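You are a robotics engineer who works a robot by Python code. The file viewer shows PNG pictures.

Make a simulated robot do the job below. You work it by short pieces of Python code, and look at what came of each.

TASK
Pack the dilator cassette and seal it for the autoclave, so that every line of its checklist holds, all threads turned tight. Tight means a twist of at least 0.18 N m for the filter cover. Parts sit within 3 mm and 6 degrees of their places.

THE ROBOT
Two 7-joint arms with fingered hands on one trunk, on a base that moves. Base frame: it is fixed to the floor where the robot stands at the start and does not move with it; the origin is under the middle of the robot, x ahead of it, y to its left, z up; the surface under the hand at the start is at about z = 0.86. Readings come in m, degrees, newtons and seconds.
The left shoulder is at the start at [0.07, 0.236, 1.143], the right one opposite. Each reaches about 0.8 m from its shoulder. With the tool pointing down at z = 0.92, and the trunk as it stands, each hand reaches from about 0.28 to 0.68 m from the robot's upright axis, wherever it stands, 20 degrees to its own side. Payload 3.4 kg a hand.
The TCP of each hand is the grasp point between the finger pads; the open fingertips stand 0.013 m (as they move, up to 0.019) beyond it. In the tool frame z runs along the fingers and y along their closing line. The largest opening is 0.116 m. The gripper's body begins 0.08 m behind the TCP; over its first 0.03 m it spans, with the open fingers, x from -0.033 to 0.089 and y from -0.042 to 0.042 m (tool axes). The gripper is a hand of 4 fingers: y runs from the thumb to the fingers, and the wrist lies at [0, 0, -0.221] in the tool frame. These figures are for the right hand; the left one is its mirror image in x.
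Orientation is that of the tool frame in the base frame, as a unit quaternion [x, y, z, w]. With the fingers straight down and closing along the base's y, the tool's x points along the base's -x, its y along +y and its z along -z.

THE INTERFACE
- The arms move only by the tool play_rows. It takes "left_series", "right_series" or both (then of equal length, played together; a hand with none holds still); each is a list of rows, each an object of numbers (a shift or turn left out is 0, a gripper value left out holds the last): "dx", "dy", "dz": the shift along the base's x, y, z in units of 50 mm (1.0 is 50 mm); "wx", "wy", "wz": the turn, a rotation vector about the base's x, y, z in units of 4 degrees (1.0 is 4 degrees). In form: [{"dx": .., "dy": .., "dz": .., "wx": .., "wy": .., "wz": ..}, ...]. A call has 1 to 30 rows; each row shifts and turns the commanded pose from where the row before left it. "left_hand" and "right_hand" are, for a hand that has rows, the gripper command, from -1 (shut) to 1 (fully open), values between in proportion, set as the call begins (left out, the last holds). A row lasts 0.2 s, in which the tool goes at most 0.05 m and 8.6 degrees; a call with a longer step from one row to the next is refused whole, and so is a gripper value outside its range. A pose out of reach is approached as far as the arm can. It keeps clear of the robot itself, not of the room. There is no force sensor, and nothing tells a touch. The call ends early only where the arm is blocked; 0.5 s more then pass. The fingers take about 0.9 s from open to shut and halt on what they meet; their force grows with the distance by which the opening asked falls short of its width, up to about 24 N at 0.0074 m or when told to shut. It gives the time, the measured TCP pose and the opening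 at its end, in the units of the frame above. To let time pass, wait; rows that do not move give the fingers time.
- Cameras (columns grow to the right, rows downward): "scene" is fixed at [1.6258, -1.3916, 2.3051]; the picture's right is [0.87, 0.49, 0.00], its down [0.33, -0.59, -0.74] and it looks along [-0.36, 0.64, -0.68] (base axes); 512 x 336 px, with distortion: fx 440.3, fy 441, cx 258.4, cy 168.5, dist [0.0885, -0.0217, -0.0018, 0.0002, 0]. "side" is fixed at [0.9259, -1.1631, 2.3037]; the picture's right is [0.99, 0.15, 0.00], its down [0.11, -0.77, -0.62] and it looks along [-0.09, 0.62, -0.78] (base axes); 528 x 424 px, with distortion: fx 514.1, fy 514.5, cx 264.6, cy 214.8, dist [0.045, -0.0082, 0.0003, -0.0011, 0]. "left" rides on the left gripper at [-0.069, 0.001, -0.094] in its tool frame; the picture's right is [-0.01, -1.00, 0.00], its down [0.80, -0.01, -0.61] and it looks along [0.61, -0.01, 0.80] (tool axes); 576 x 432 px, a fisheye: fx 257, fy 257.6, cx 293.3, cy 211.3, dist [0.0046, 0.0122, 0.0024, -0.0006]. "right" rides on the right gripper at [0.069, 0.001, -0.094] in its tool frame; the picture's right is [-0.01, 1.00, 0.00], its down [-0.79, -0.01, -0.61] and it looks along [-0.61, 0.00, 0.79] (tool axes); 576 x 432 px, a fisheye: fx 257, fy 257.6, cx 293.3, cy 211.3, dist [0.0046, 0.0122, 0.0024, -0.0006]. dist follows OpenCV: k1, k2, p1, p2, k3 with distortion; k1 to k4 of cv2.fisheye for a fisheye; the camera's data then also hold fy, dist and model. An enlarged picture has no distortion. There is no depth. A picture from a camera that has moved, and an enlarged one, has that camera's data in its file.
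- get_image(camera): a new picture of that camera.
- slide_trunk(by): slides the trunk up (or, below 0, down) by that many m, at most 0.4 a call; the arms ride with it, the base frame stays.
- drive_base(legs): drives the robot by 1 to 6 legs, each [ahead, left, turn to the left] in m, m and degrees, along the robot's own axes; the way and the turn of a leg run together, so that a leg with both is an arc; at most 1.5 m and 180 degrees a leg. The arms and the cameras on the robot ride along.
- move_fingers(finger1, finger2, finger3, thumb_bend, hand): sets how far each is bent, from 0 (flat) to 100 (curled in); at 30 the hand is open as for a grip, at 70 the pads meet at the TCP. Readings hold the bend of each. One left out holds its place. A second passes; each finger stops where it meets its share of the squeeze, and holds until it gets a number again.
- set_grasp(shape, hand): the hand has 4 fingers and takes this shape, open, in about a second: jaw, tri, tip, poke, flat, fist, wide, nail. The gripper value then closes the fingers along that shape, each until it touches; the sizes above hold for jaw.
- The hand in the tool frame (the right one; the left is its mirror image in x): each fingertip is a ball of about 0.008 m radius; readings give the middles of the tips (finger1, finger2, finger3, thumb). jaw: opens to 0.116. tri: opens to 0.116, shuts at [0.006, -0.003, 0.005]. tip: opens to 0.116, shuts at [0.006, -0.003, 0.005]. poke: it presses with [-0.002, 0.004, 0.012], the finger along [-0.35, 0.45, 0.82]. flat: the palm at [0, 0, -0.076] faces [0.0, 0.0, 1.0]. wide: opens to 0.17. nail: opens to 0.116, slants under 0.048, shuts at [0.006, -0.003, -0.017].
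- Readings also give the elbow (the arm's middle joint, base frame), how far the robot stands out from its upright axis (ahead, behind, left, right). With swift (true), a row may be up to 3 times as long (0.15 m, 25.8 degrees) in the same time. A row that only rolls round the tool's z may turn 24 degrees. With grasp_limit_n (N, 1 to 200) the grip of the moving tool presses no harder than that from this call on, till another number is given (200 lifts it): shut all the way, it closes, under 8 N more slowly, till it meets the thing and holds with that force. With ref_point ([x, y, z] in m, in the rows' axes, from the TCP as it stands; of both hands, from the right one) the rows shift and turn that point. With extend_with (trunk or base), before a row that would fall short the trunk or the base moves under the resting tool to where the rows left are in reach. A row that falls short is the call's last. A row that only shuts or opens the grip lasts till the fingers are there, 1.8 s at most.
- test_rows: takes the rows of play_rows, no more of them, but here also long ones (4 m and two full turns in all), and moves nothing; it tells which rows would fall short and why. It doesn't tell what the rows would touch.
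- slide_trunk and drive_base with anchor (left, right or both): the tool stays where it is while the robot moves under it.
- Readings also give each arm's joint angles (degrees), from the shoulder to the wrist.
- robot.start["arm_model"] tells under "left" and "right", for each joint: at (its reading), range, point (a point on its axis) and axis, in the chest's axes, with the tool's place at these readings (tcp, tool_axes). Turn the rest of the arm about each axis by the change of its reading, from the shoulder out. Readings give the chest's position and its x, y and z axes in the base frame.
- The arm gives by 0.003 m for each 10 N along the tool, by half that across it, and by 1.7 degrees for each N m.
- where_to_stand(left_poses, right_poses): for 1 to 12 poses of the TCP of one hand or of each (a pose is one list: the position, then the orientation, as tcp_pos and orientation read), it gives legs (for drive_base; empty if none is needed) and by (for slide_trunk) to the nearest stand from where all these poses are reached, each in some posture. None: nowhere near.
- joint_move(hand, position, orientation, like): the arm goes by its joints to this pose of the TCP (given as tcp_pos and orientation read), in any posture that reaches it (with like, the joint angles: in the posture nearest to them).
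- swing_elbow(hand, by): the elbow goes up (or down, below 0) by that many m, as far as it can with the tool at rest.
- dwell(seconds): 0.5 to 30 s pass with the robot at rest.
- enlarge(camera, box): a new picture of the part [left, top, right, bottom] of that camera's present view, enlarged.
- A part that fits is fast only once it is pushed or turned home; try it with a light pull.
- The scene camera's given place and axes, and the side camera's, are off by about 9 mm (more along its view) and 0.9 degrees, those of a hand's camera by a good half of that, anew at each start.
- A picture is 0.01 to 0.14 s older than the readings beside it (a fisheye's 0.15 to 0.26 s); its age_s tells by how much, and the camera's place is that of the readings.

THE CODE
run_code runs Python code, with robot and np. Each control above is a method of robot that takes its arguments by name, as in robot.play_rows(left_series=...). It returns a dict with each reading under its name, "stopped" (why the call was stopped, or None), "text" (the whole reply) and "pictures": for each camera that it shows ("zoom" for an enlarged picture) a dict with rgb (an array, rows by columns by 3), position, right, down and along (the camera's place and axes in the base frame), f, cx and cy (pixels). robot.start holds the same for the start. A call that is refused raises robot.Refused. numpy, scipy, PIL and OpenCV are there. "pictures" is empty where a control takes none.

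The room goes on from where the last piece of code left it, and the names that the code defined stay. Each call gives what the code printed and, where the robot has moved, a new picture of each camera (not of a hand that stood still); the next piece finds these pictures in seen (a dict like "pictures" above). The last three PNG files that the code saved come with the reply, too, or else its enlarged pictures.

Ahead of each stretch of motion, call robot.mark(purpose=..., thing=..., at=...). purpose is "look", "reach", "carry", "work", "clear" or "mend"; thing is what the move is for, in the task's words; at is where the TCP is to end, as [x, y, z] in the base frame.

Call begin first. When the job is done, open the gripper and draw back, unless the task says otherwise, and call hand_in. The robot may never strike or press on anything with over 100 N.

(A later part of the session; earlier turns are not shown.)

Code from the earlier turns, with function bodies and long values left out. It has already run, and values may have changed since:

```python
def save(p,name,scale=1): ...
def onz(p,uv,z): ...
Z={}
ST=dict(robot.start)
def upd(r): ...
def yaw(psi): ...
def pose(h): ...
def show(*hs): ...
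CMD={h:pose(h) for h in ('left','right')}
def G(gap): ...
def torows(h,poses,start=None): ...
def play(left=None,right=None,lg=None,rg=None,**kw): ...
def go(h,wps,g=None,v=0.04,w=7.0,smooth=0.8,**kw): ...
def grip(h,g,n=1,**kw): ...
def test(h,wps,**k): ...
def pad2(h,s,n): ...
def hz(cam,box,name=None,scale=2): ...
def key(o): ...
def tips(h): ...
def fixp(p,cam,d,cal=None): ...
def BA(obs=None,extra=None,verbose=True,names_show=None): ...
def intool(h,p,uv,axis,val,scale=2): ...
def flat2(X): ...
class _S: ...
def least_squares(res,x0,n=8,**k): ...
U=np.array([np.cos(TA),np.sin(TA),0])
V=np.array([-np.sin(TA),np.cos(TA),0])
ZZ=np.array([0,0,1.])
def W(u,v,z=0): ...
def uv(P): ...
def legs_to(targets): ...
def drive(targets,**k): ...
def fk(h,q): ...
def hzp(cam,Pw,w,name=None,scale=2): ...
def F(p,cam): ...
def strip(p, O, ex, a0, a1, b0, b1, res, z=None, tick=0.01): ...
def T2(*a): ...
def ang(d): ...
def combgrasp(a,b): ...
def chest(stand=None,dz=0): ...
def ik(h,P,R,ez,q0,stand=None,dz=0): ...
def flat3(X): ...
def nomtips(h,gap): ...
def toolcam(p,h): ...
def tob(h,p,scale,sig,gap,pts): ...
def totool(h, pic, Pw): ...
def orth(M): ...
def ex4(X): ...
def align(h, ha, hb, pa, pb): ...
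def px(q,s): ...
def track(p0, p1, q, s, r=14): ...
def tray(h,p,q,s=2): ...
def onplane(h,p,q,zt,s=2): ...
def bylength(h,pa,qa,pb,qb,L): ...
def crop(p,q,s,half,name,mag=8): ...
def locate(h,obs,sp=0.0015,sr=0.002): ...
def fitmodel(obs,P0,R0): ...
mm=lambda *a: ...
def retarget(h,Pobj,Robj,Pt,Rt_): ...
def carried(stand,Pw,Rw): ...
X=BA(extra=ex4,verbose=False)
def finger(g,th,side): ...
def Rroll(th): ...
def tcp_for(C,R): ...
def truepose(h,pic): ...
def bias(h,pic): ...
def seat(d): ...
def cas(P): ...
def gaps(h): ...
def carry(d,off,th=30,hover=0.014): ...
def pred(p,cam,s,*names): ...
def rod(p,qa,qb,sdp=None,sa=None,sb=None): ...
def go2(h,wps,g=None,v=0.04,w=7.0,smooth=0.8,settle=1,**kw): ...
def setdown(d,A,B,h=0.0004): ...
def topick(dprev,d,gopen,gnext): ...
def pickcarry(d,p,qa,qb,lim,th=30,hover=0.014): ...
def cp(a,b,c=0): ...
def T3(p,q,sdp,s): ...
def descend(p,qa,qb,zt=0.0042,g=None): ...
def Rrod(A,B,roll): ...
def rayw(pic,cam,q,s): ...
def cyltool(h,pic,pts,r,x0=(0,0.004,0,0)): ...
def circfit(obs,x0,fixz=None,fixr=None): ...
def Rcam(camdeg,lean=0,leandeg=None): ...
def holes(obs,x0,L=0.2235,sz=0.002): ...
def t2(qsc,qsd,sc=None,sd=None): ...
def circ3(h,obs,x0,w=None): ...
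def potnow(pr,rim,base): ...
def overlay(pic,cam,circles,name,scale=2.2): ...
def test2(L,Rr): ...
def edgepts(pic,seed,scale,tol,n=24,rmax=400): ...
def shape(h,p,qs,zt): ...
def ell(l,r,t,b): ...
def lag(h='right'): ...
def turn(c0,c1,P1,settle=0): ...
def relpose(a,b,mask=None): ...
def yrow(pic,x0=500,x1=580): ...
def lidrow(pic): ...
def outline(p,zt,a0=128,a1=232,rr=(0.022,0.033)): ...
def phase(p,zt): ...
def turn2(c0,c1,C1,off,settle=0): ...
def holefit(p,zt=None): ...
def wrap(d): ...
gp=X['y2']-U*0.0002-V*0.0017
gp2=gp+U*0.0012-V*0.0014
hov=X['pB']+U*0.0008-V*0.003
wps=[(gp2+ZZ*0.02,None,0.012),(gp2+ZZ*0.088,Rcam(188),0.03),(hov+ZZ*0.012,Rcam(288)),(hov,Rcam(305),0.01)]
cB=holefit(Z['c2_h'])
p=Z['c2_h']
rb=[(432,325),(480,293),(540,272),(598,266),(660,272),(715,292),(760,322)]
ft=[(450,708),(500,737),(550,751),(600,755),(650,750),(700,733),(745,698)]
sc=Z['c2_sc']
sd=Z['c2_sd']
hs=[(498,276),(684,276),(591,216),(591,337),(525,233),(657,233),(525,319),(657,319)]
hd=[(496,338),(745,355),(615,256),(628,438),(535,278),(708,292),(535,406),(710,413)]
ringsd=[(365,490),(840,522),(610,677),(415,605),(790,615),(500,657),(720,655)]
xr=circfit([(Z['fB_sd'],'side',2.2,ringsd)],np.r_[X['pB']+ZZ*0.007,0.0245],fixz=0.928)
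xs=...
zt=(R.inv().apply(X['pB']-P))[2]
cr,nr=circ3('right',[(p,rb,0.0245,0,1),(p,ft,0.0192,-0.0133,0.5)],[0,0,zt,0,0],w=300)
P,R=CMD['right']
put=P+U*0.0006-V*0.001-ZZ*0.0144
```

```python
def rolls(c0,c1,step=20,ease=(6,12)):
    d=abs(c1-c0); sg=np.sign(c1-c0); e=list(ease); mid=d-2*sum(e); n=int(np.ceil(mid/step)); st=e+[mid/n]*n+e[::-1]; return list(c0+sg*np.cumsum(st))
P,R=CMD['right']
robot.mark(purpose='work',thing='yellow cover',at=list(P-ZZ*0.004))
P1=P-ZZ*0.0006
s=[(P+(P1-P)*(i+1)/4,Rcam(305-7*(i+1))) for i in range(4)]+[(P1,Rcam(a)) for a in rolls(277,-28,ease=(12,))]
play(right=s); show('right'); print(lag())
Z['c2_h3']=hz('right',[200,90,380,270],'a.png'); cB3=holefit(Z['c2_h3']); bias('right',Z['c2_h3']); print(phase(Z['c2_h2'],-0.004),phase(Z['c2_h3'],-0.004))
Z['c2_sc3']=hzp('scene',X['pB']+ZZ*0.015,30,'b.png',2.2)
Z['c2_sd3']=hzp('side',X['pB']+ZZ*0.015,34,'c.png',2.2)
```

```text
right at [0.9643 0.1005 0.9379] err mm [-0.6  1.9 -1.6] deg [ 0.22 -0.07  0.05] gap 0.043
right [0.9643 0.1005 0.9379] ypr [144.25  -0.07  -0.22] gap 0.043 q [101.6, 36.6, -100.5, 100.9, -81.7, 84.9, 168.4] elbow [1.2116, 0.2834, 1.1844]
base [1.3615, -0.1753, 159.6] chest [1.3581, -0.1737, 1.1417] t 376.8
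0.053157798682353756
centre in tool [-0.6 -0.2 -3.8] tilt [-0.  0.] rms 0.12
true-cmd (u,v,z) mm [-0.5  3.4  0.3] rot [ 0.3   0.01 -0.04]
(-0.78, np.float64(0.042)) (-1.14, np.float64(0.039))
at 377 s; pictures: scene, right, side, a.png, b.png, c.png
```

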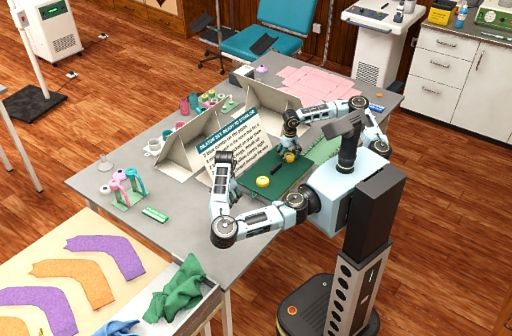

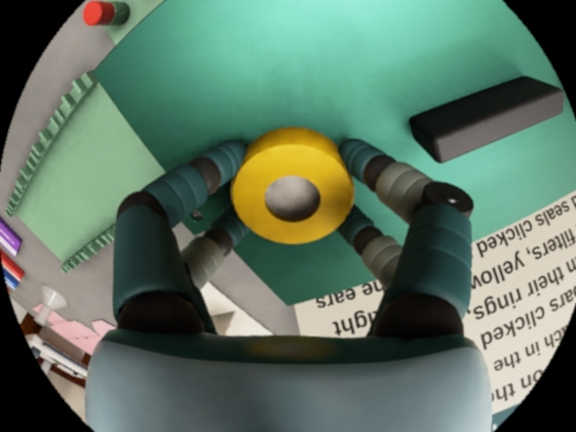

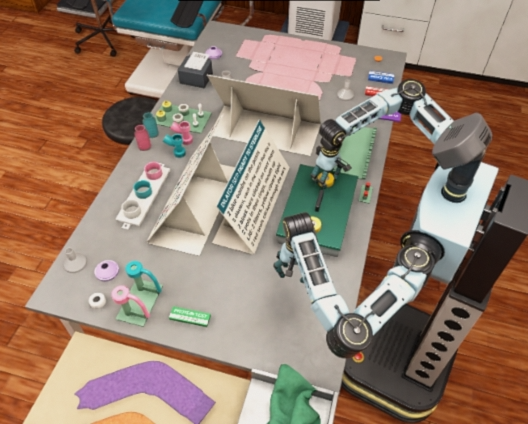

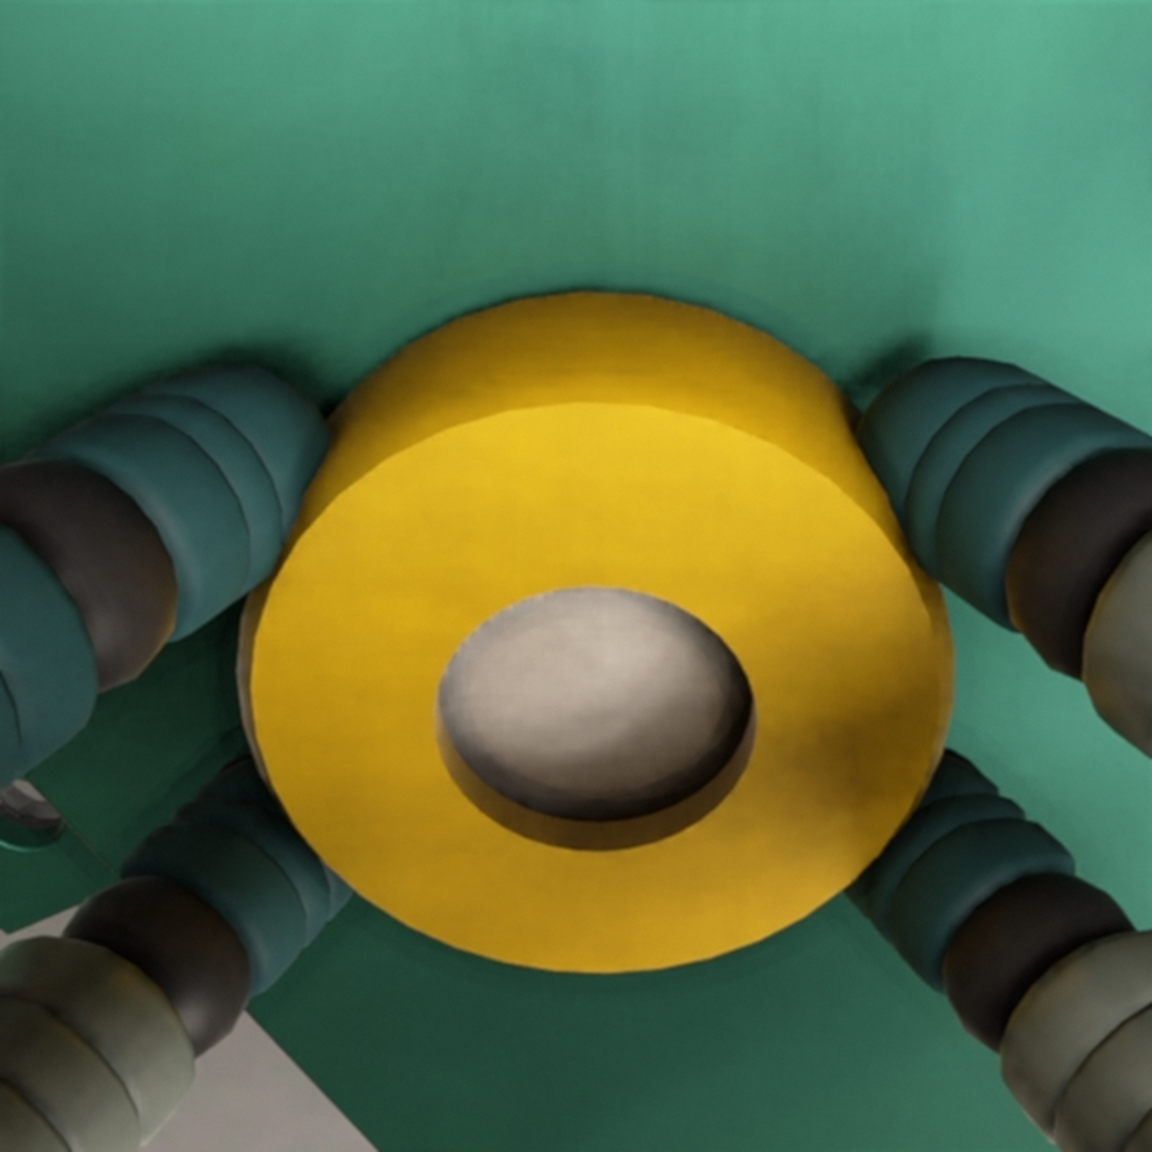

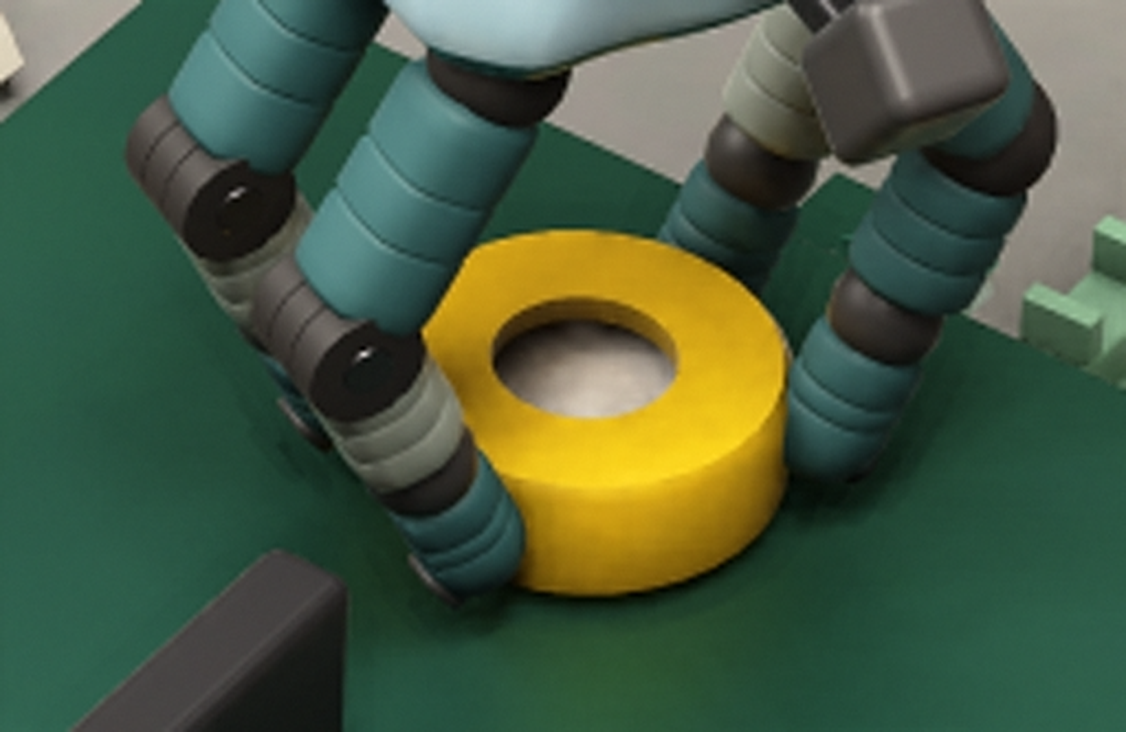

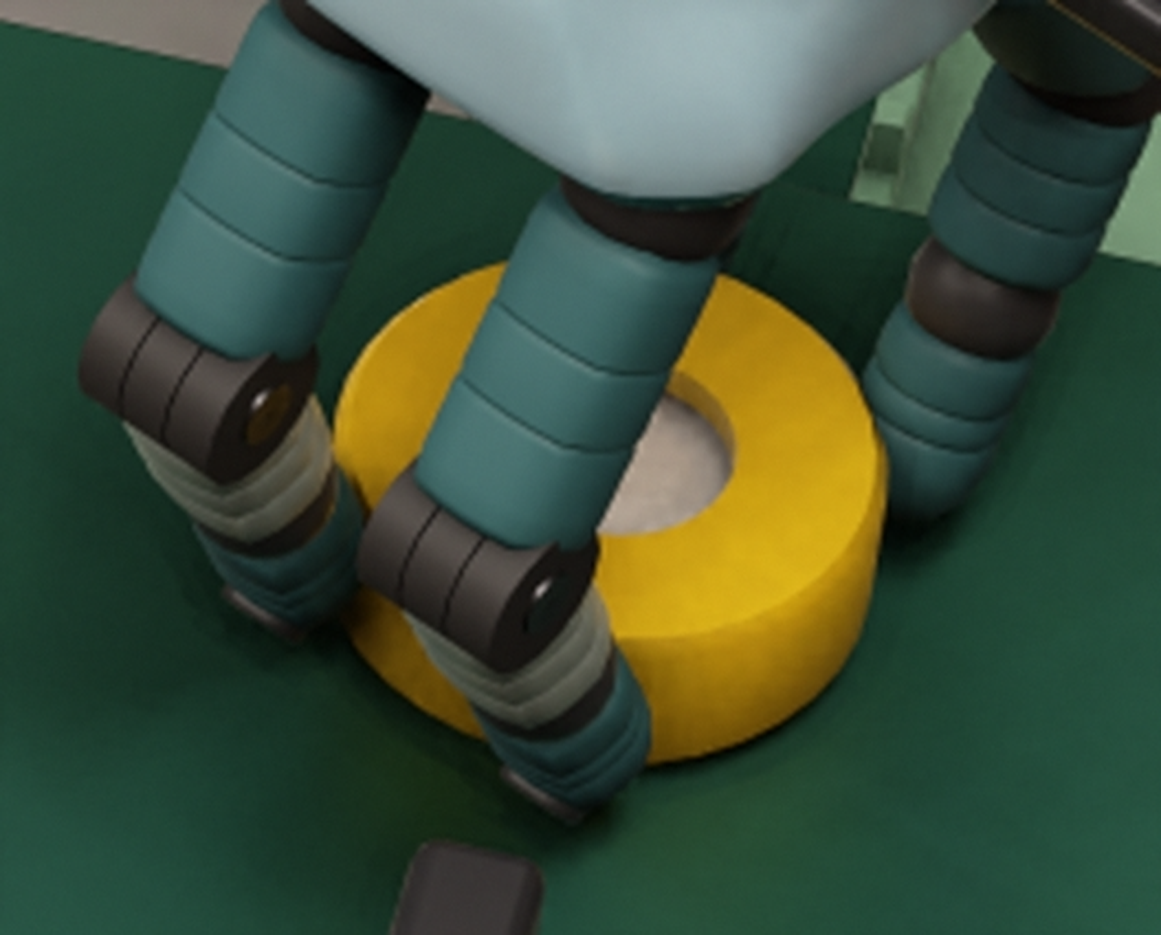

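```python
P,R=CMD['right']; S=P+R.apply([cB3[0],cB3[1],0])+ZZ*0.0008
play(right=[(S,R)]*2,rg=G(0.054))
play(right=[(S,Rcam(a)) for a in rolls(-28,305,step=23,ease=(12,))])
grip('right',-1,n=2,grasp_limit_n=10); gaps('right')
pr0=hz('right',[200,90,380,270]); c5=holefit(pr0)
P1=S-ZZ*0.003
s=[(S+(P1-S)*(i+1)/4,Rcam(305-7*(i+1))) for i in range(4)]+[(P1,Rcam(a)) for a in rolls(277,-28,ease=(12,))]
play(right=s); show('right'); print(lag())
Z['c2_h4']=hz('right',[200,90,380,270],'a.png'); cB4=holefit(Z['c2_h4']); bias('right',Z['c2_h4']); print(phase(pr0,-0.003),phase(Z['c2_h4'],-0.003))
Z['c2_sc4']=hzp('scene',X['pB']+ZZ*0.015,30,'b.png',2.2)
Z['cA_l2']=hz('left',[245,262,335,345],'c.png')
```

```text
right at [0.9642 0.1008 0.9379] err mm [-0.4  1.7 -2.4] deg [ 0.29 -0.21  0.05] gap 0.0533
  right at [0.9629 0.1007 0.938 ] err mm [-1.7  1.6 -2.3] deg [ 0.1  -0.06  0.03] gap 0.0534
  right at [0.9633 0.1013 0.9382] err mm [-1.3  2.2 -2.1] deg [ 0.04 -0.16 -0.13] gap 0.0429
gaps 39.7 40.8 mid -0.7 -0.2 z [4.2 4.2 3.8 4.1] [56.0, 56.0, 56.0, 55.0]
centre in tool [ 0.3 -0.7 -5.1] tilt [-0.  0.] rms 0.07
  right at [0.9643 0.101  0.9345] err mm [-0.3  1.9 -2.8] deg [-0.04 -0.11 -0.2 ] gap 0.0429
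right [0.9643 0.101  0.9345] ypr [144.     0.11  -0.04] gap 0.0429 q [100.1, 36.6, -99.8, 100.9, -82.8, 84.9, 168.6] elbow [1.2101, 0.2835, 1.181]
base [1.3615, -0.1752, 159.6] chest [1.3572, -0.1734, 1.1442] t 388.4
-0.2001491270674465
centre in tool [ 0.4 -0.5 -5.3] tilt [-0.  0.] rms 0.08
true-cmd (u,v,z) mm [-0.9  3.3 -1.1] rot [ 0.11 -0.07 -0.25]
(2.64, np.float64(0.037)) (2.15, np.float64(0.043))
at 388 s; pictures: scene, right, side, a.png, b.png, c.png
```

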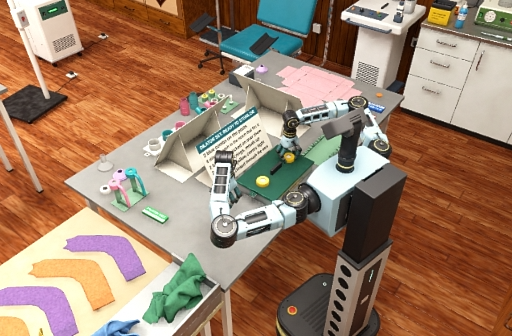

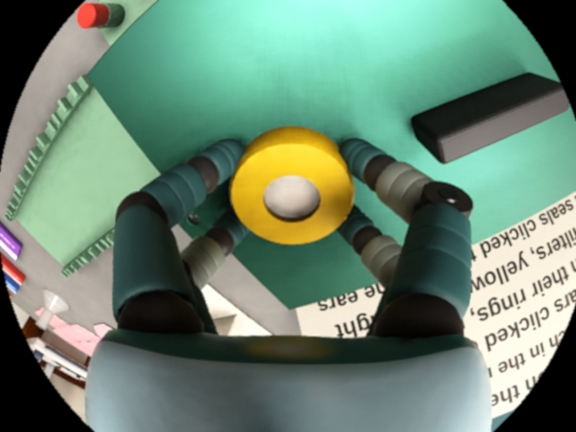

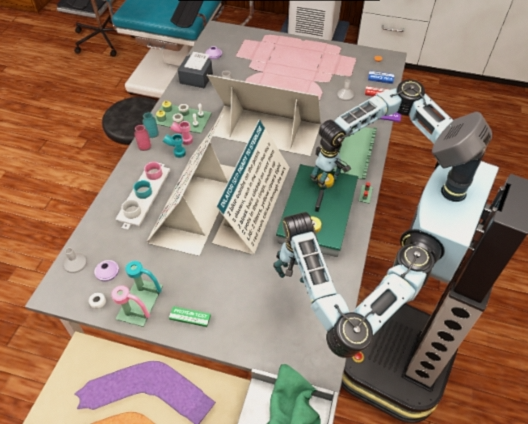

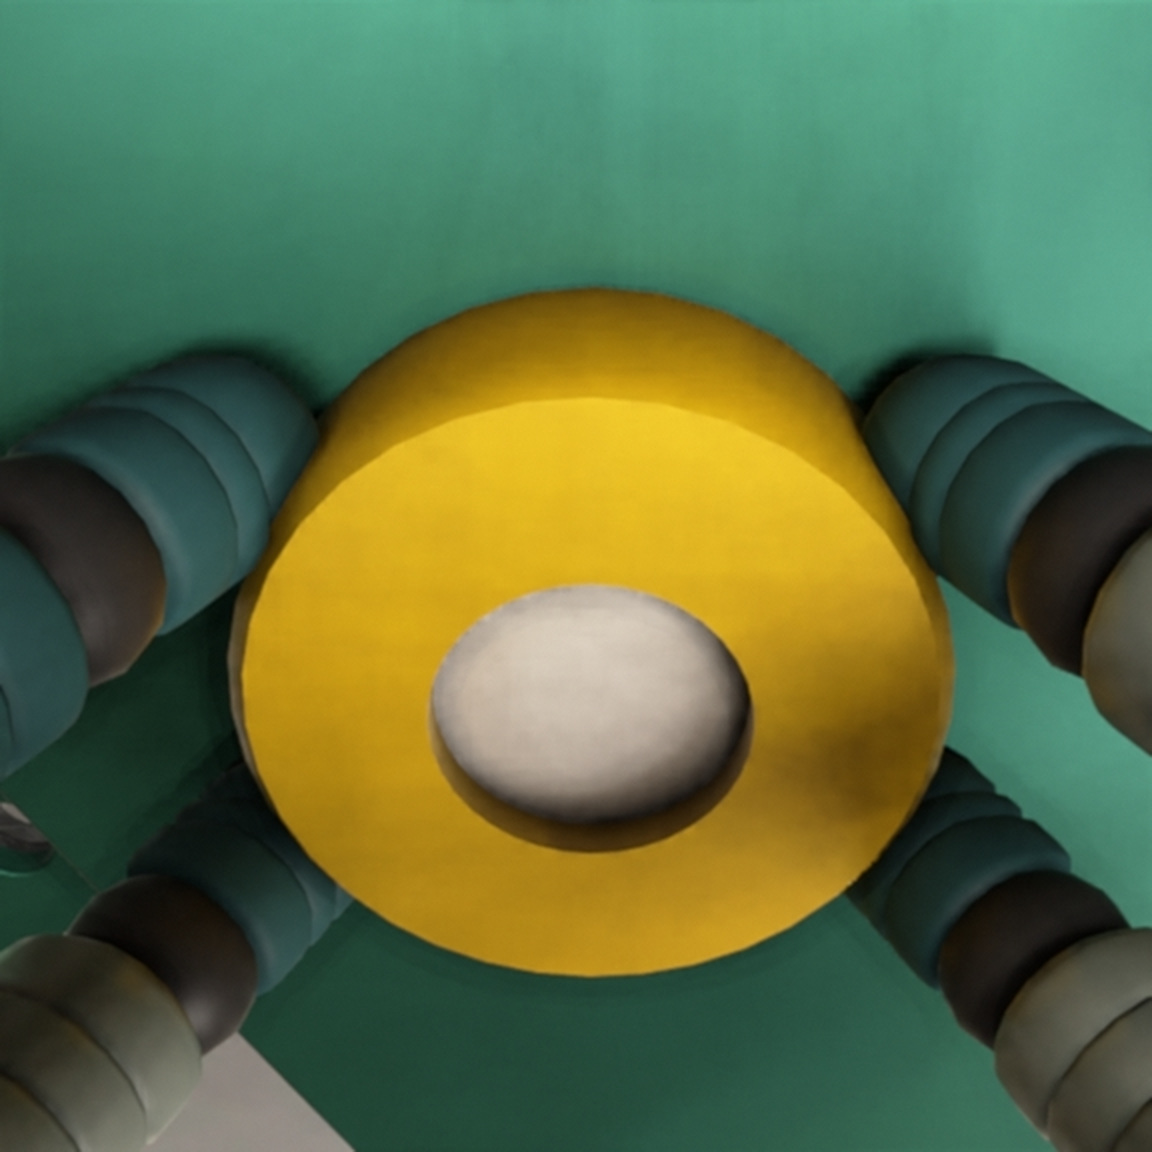

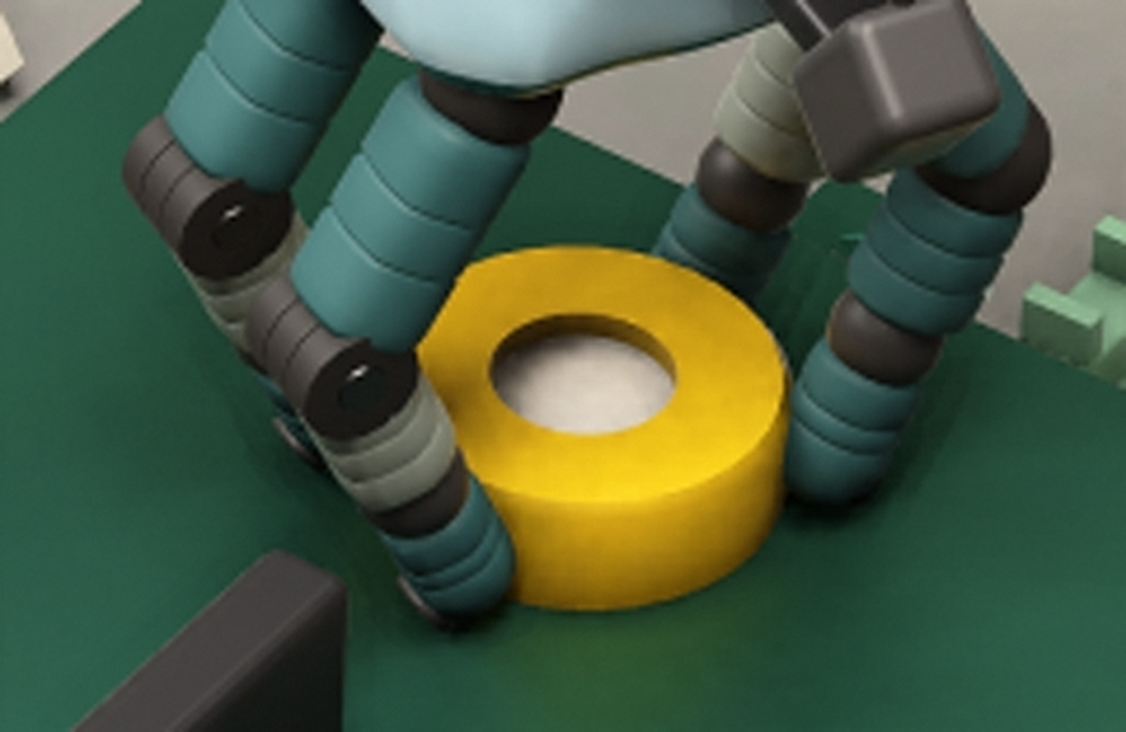

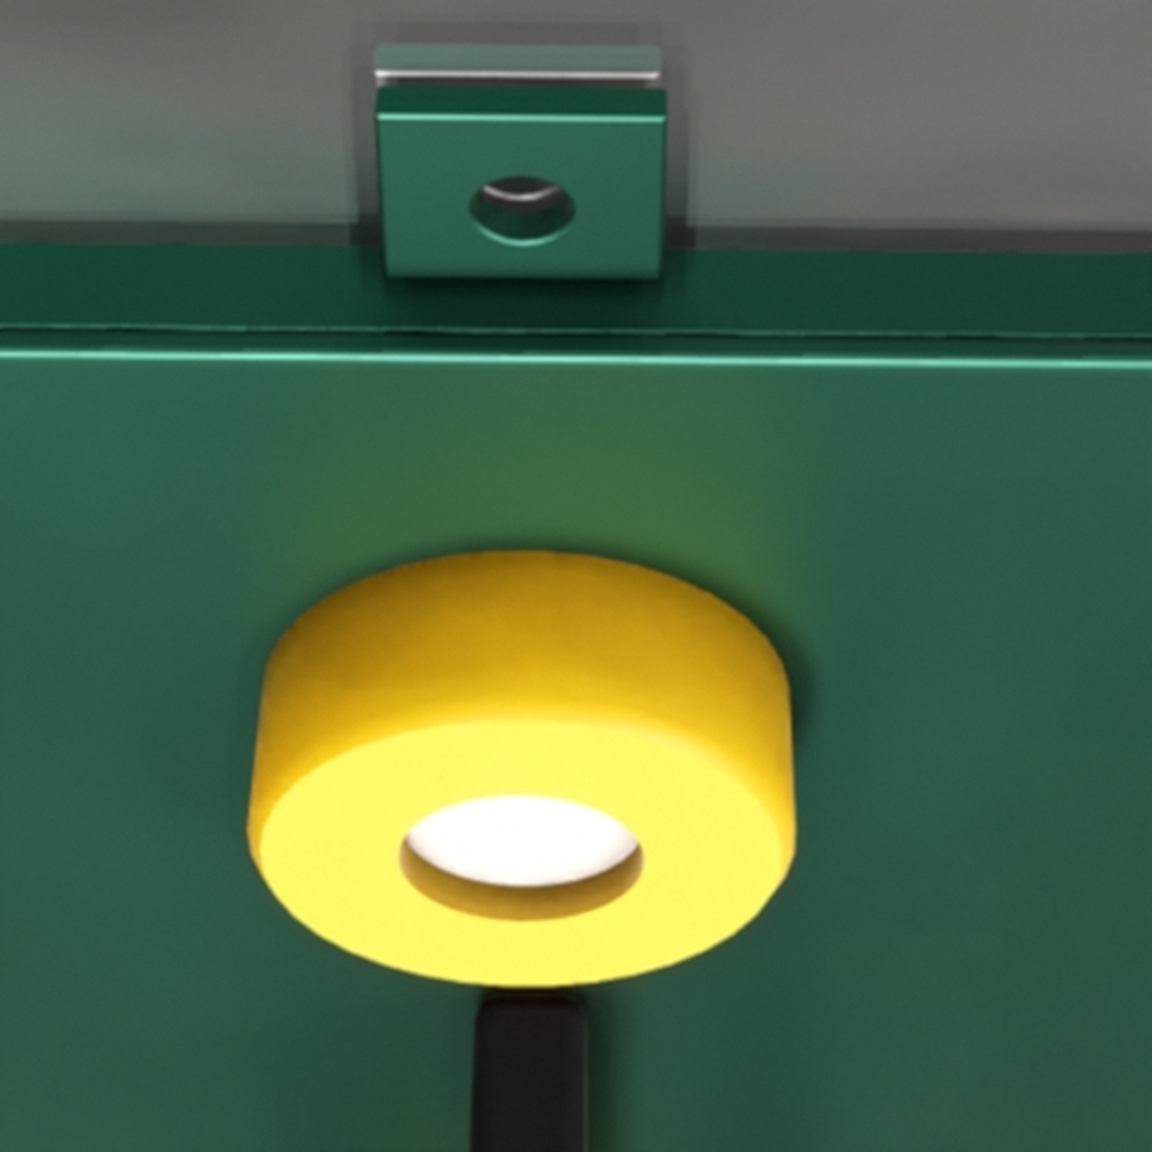

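```python
P,R=CMD['right']; S=P+R.apply([cB4[0],cB4[1],0])+ZZ*0.003
play(right=[(P+ZZ*0.001,R),(S,R)],rg=G(0.054))
play(right=[(S,Rcam(a)) for a in rolls(-28,265,step=23,ease=(12,))])
grip('right',-1,n=2,grasp_limit_n=11); gaps('right'); print('lag',lag())
pr0=hz('right',[200,90,380,270]); c6=holefit(pr0); ph0=phase(pr0,-0.003)[0]; print(ph0)
off=np.r_[c6[:2],0]; C=CMD['right'][0]+CMD['right'][1].apply(off); cam=265; LOGB=[]
for c1 in (199,187,175,163,151):
    l=turn2(cam,c1,C-ZZ*0.0035,off); cam=c1
    pr_=hz('right',[200,90,380,270]); ph=phase(pr_,-0.003); LOGB.append((c1,l,pr_)); print('   phase',ph)
    if l>0.55: break
save(pr_,'a.png',2); gaps('right'); bias('right',pr_); holefit(pr_)
Z['c2_sc5']=hzp('scene',X['pB']+ZZ*0.015,30,'b.png',2.2)
Z['cA_l3']=hz('left',[245,262,335,345],'c.png')
```

```text
right at [0.9647 0.1002 0.9376] err mm [-0.5  1.  -2.7] deg [ 0.07 -0.14 -0.09] gap 0.0524
  right at [0.9643 0.1006 0.938 ] err mm [-0.9  1.4 -2.3] deg [ 0.09  0.07 -0.18] gap 0.0532
  right at [0.9643 0.1005 0.9381] err mm [-0.9  1.3 -2.2] deg [ 0.09  0.07 -0.27] gap 0.0416
gaps 39.7 42.2 mid -0.2 -0.3 z [4.6 4.8 3.6 3.3] [56.0, 56.0, 56.0, 55.0]
lag -0.27410577717402346
centre in tool [ 0.   0.2 -1.5] tilt [-0. -0.] rms 0.03
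3.88
  right at [0.964  0.1003 0.9366] err mm [-1.1  1.2 -0.2] deg [ 0.24 -0.09 -0.18] gap 0.0415
   cam 199 lag -0.18 j7 -57.9 t 396.1 [56.0, 56.0, 56.0, 55.0]
   phase (2.75, np.float64(0.042))
  right at [0.9639 0.1005 0.9364] err mm [-1.1  1.4 -0.4] deg [-0.11  0.    0.34] gap 0.0415
   cam 187 lag 0.34 j7 -46.8 t 396.9 [56.0, 56.0, 56.0, 55.0]
   phase (1.66, np.float64(0.041))
  right at [0.9642 0.1006 0.9361] err mm [-0.8  1.5 -0.7] deg [-0.11  0.01  1.21] gap 0.0415
   cam 175 lag 1.21 j7 -35.5 t 397.8 [56.0, 56.0, 57.0, 55.0]
   phase (-1.57, np.float64(0.045))
gaps 38.7 39.9 mid 0.2 0.9 z [4.8 4.8 3.4 3.9] [56.0, 56.0, 57.0, 55.0]
true-cmd (u,v,z) mm [-1.1  2.8  1.7] rot [-0.09 -0.26  1.1 ]
centre in tool [-0.5  0.3 -1.8] tilt [-0. -0.] rms 0.09
at 398 s; pictures: scene, right, side, a.png, b.png, c.png
```

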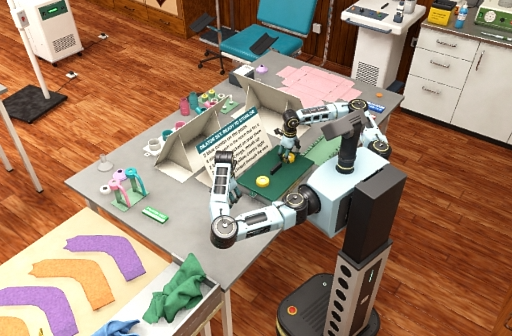

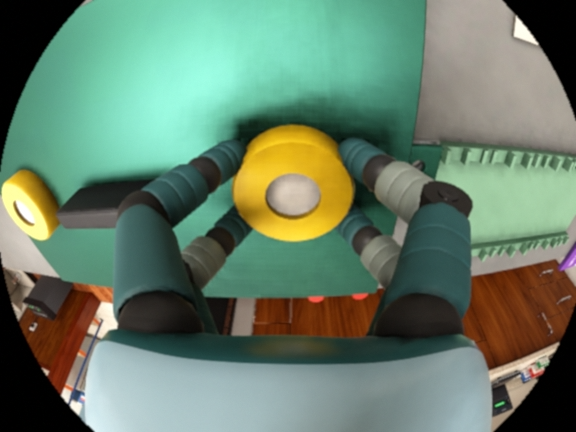

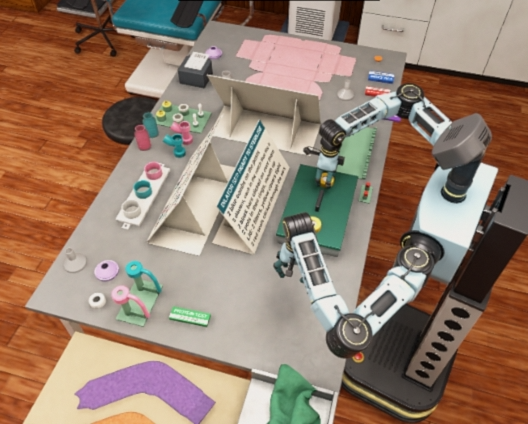

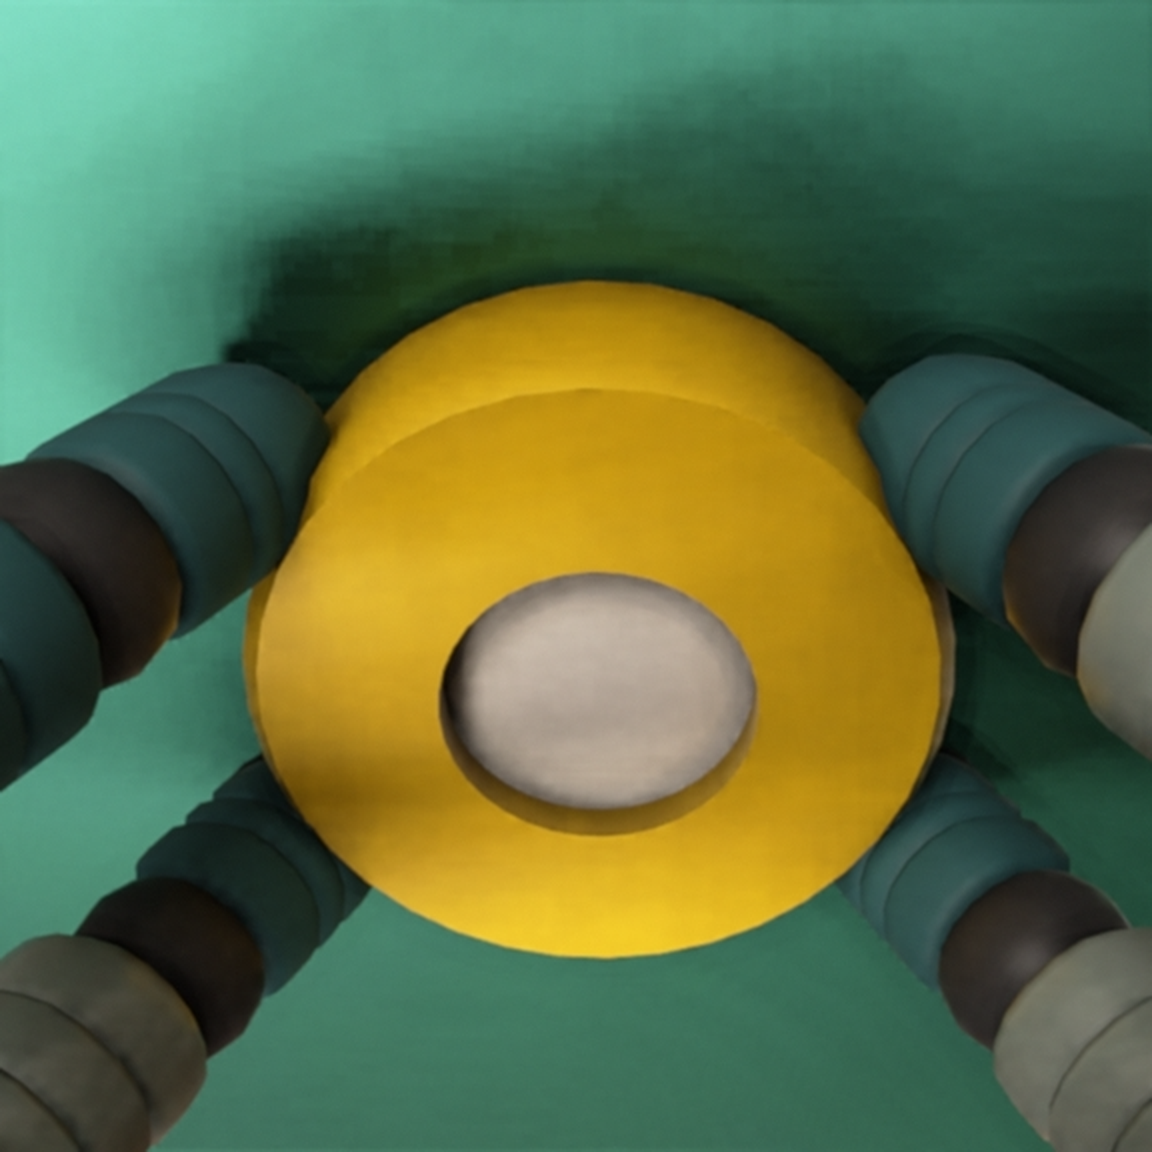

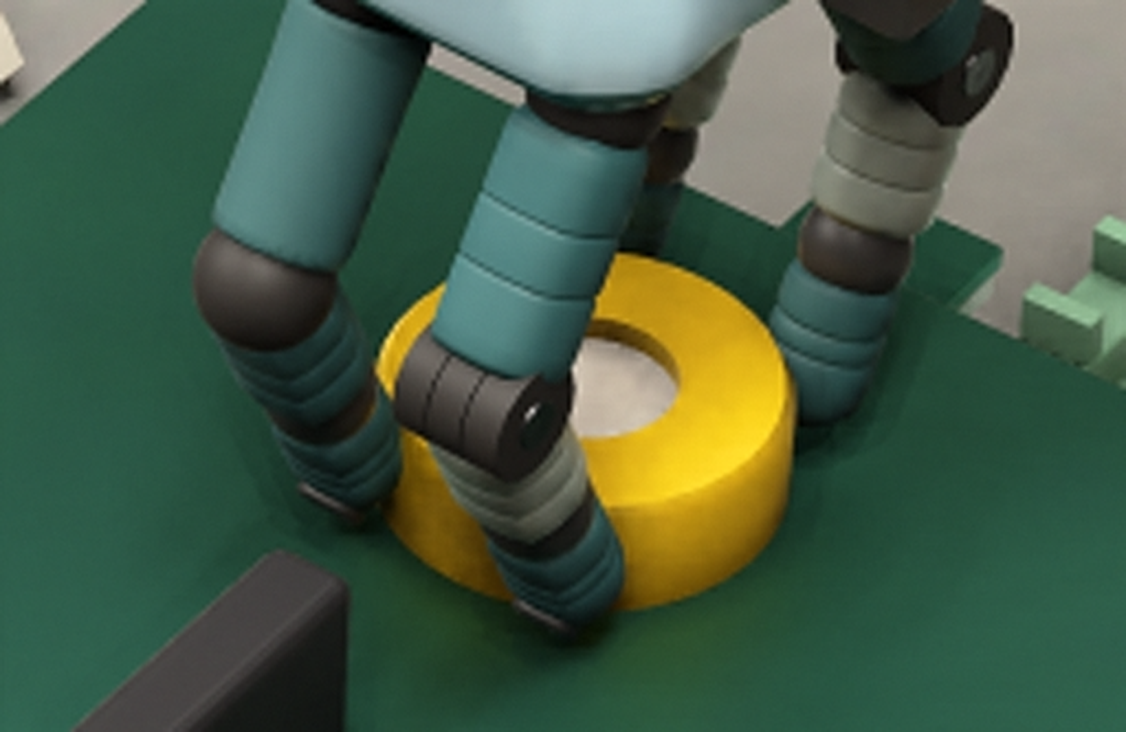

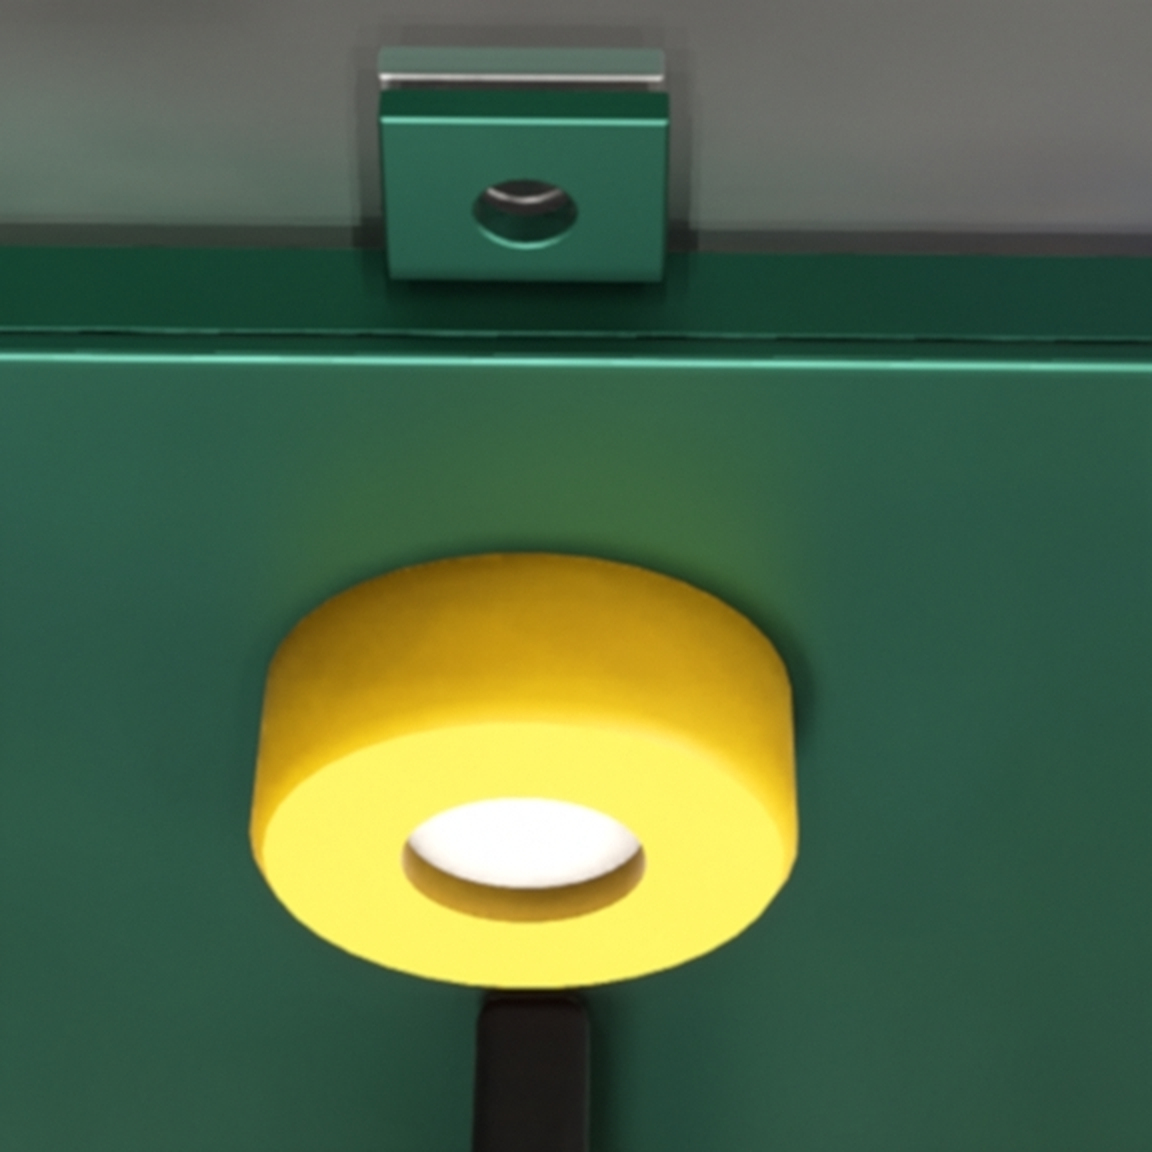

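```python
r3=Z['seal_r3']; r4=Z['seal_r4']
t1=[(242,713),(407,713),(325,629),(325,796),(266,654),(384,654),(266,772),(384,772)]
t2_=[(702,622),(878,612),(797,529),(783,707),(733,555),(857,553),(724,682),(848,682)]
q1=[(230,213),(245,191),(275,195),(312,225),(330,270),(322,293),(300,298),(262,277),(238,243)]
q2=[(237,435),(250,419),(280,425),(308,448),(321,477),(313,493),(295,496),(262,480),(243,458)]
xs1=circfit([(r3,'right',2,t1),(r4,'right',1,q1)],np.r_[W(1.09,0.246,0.896),0.008])
xs2=circfit([(r3,'right',2,t2_),(r4,'right',1,q2)],np.r_[W(1.09,0.29,0.896),0.008])
for nm,xx,qs,sc_,pp_ in [('head foot s1',xs1,[(385,262),(375,232),(350,207),(378,290)],1,r4),('head foot s2',xs2,[(366,460),(355,433),(330,413),(360,480)],1,r4),('tube foot s1',xs1,[(441,265),(430,235),(400,208),(435,292)],1,r4)]:
    zz=np.arange(0.86,0.896,0.0002); f=F(pp_,'right'); rr=xx[3] if 'head' in nm else 0.0092
    e=[np.mean((np.linalg.norm(onz(f,np.array([px(q,sc_) for q in qs]),z)[:,:2]-xx[:2],axis=1)-rr)**2) for z in zz]; print(nm,zz[np.argmin(e)].round(4),np.sqrt(min(e)).round(4))
a=hzp('side',W(1.09,0.268,0.885),40,'a.png',2.2); Z['seal_sd']=a
```

```text
centre [1.0884 0.2435 0.9012] dia 15.6 rms 1.04
centre [1.0885 0.2864 0.9006] dia 15.8 rms 0.91
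head foot s1 0.8864 0.0004
head foot s2 0.887 0.0007
tube foot s1 0.8724 0.0008
at 398 s; pictures: a.png
```

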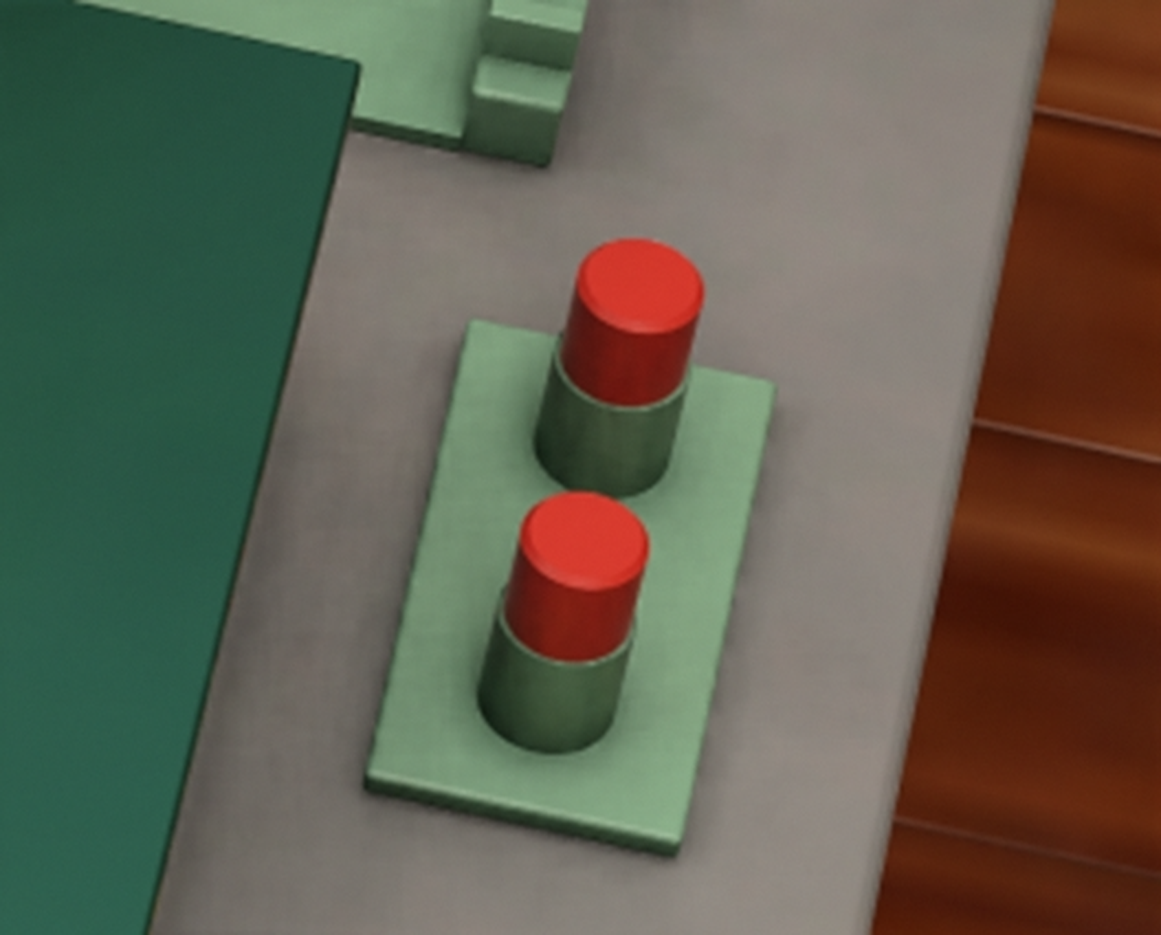

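```python
f=F(Z['seal_sd'],'side')
X['s1']=onz(f,px((585,540),2.2),0.8965); X['s2']=onz(f,px((641,286),2.2),0.8965); print(uv(X['s1']),uv(X['s2']))
P,R=CMD['right']
robot.mark(purpose='clear',thing='yellow cover',at=list(P+ZZ*0.035))
play(right=[(P+ZZ*0.0015,R),(P+ZZ*0.003,R)],rg=G(0.057)); print('lag after release',lag())
hov=X['s2']+U*0.0068+V*0.0005; hov[2]=0.945
robot.mark(purpose='reach',thing='red seal',at=list(hov-ZZ*0.05))
wps=[(P+ZZ*0.032,Rcam(176),0.02),(hov+ZZ*0.02,Rcam(180)),(hov,None,0.02)]
test('right',wps)
go2('right',wps,settle=0)
r=upd(robot.set_grasp(shape='tip',hand='right')); print(ST['right_fingertips'],ST['right_finger_gap'],ST['right_bend'])
Z['s2_r']=hz('right',[200,70,380,250],'a.png')
Z['cB_sd']=hzp('side',X['pB']+ZZ*0.01,28,'b.png',2.2)
```

```text
[1.091  0.246  0.8965] [1.0909 0.2898 0.8965]
  right at [0.9653 0.1009 0.9397] err mm [ 0.3  1.8 -0.1] deg [-0.03 -0.23  0.17] gap 0.0563
lag after release 0.17023092415807034
every row is in reach
right fingertips at the last pose, as now bent (base frame): [[1.113, 0.18, 0.939], [1.15, 0.174, 0.939], [1.14, 0.102, 0.939], [1.103, 0.108, 0.939]]
  right at [1.1275 0.1413 0.943 ] err mm [ 0.5  2.7 -2. ] deg [-0.11  0.01  0.12] gap 0.0567
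[[0.0192, 0.0642, 0.0055], [-0.019, 0.0649, 0.0051], [-0.0178, -0.0651, 0.0047], [0.0188, -0.0654, 0.0054]] 0.1149 [31.0, 31.0, 31.0, 28.0]
at 402 s; pictures: scene, right, side, a.png, b.png
```

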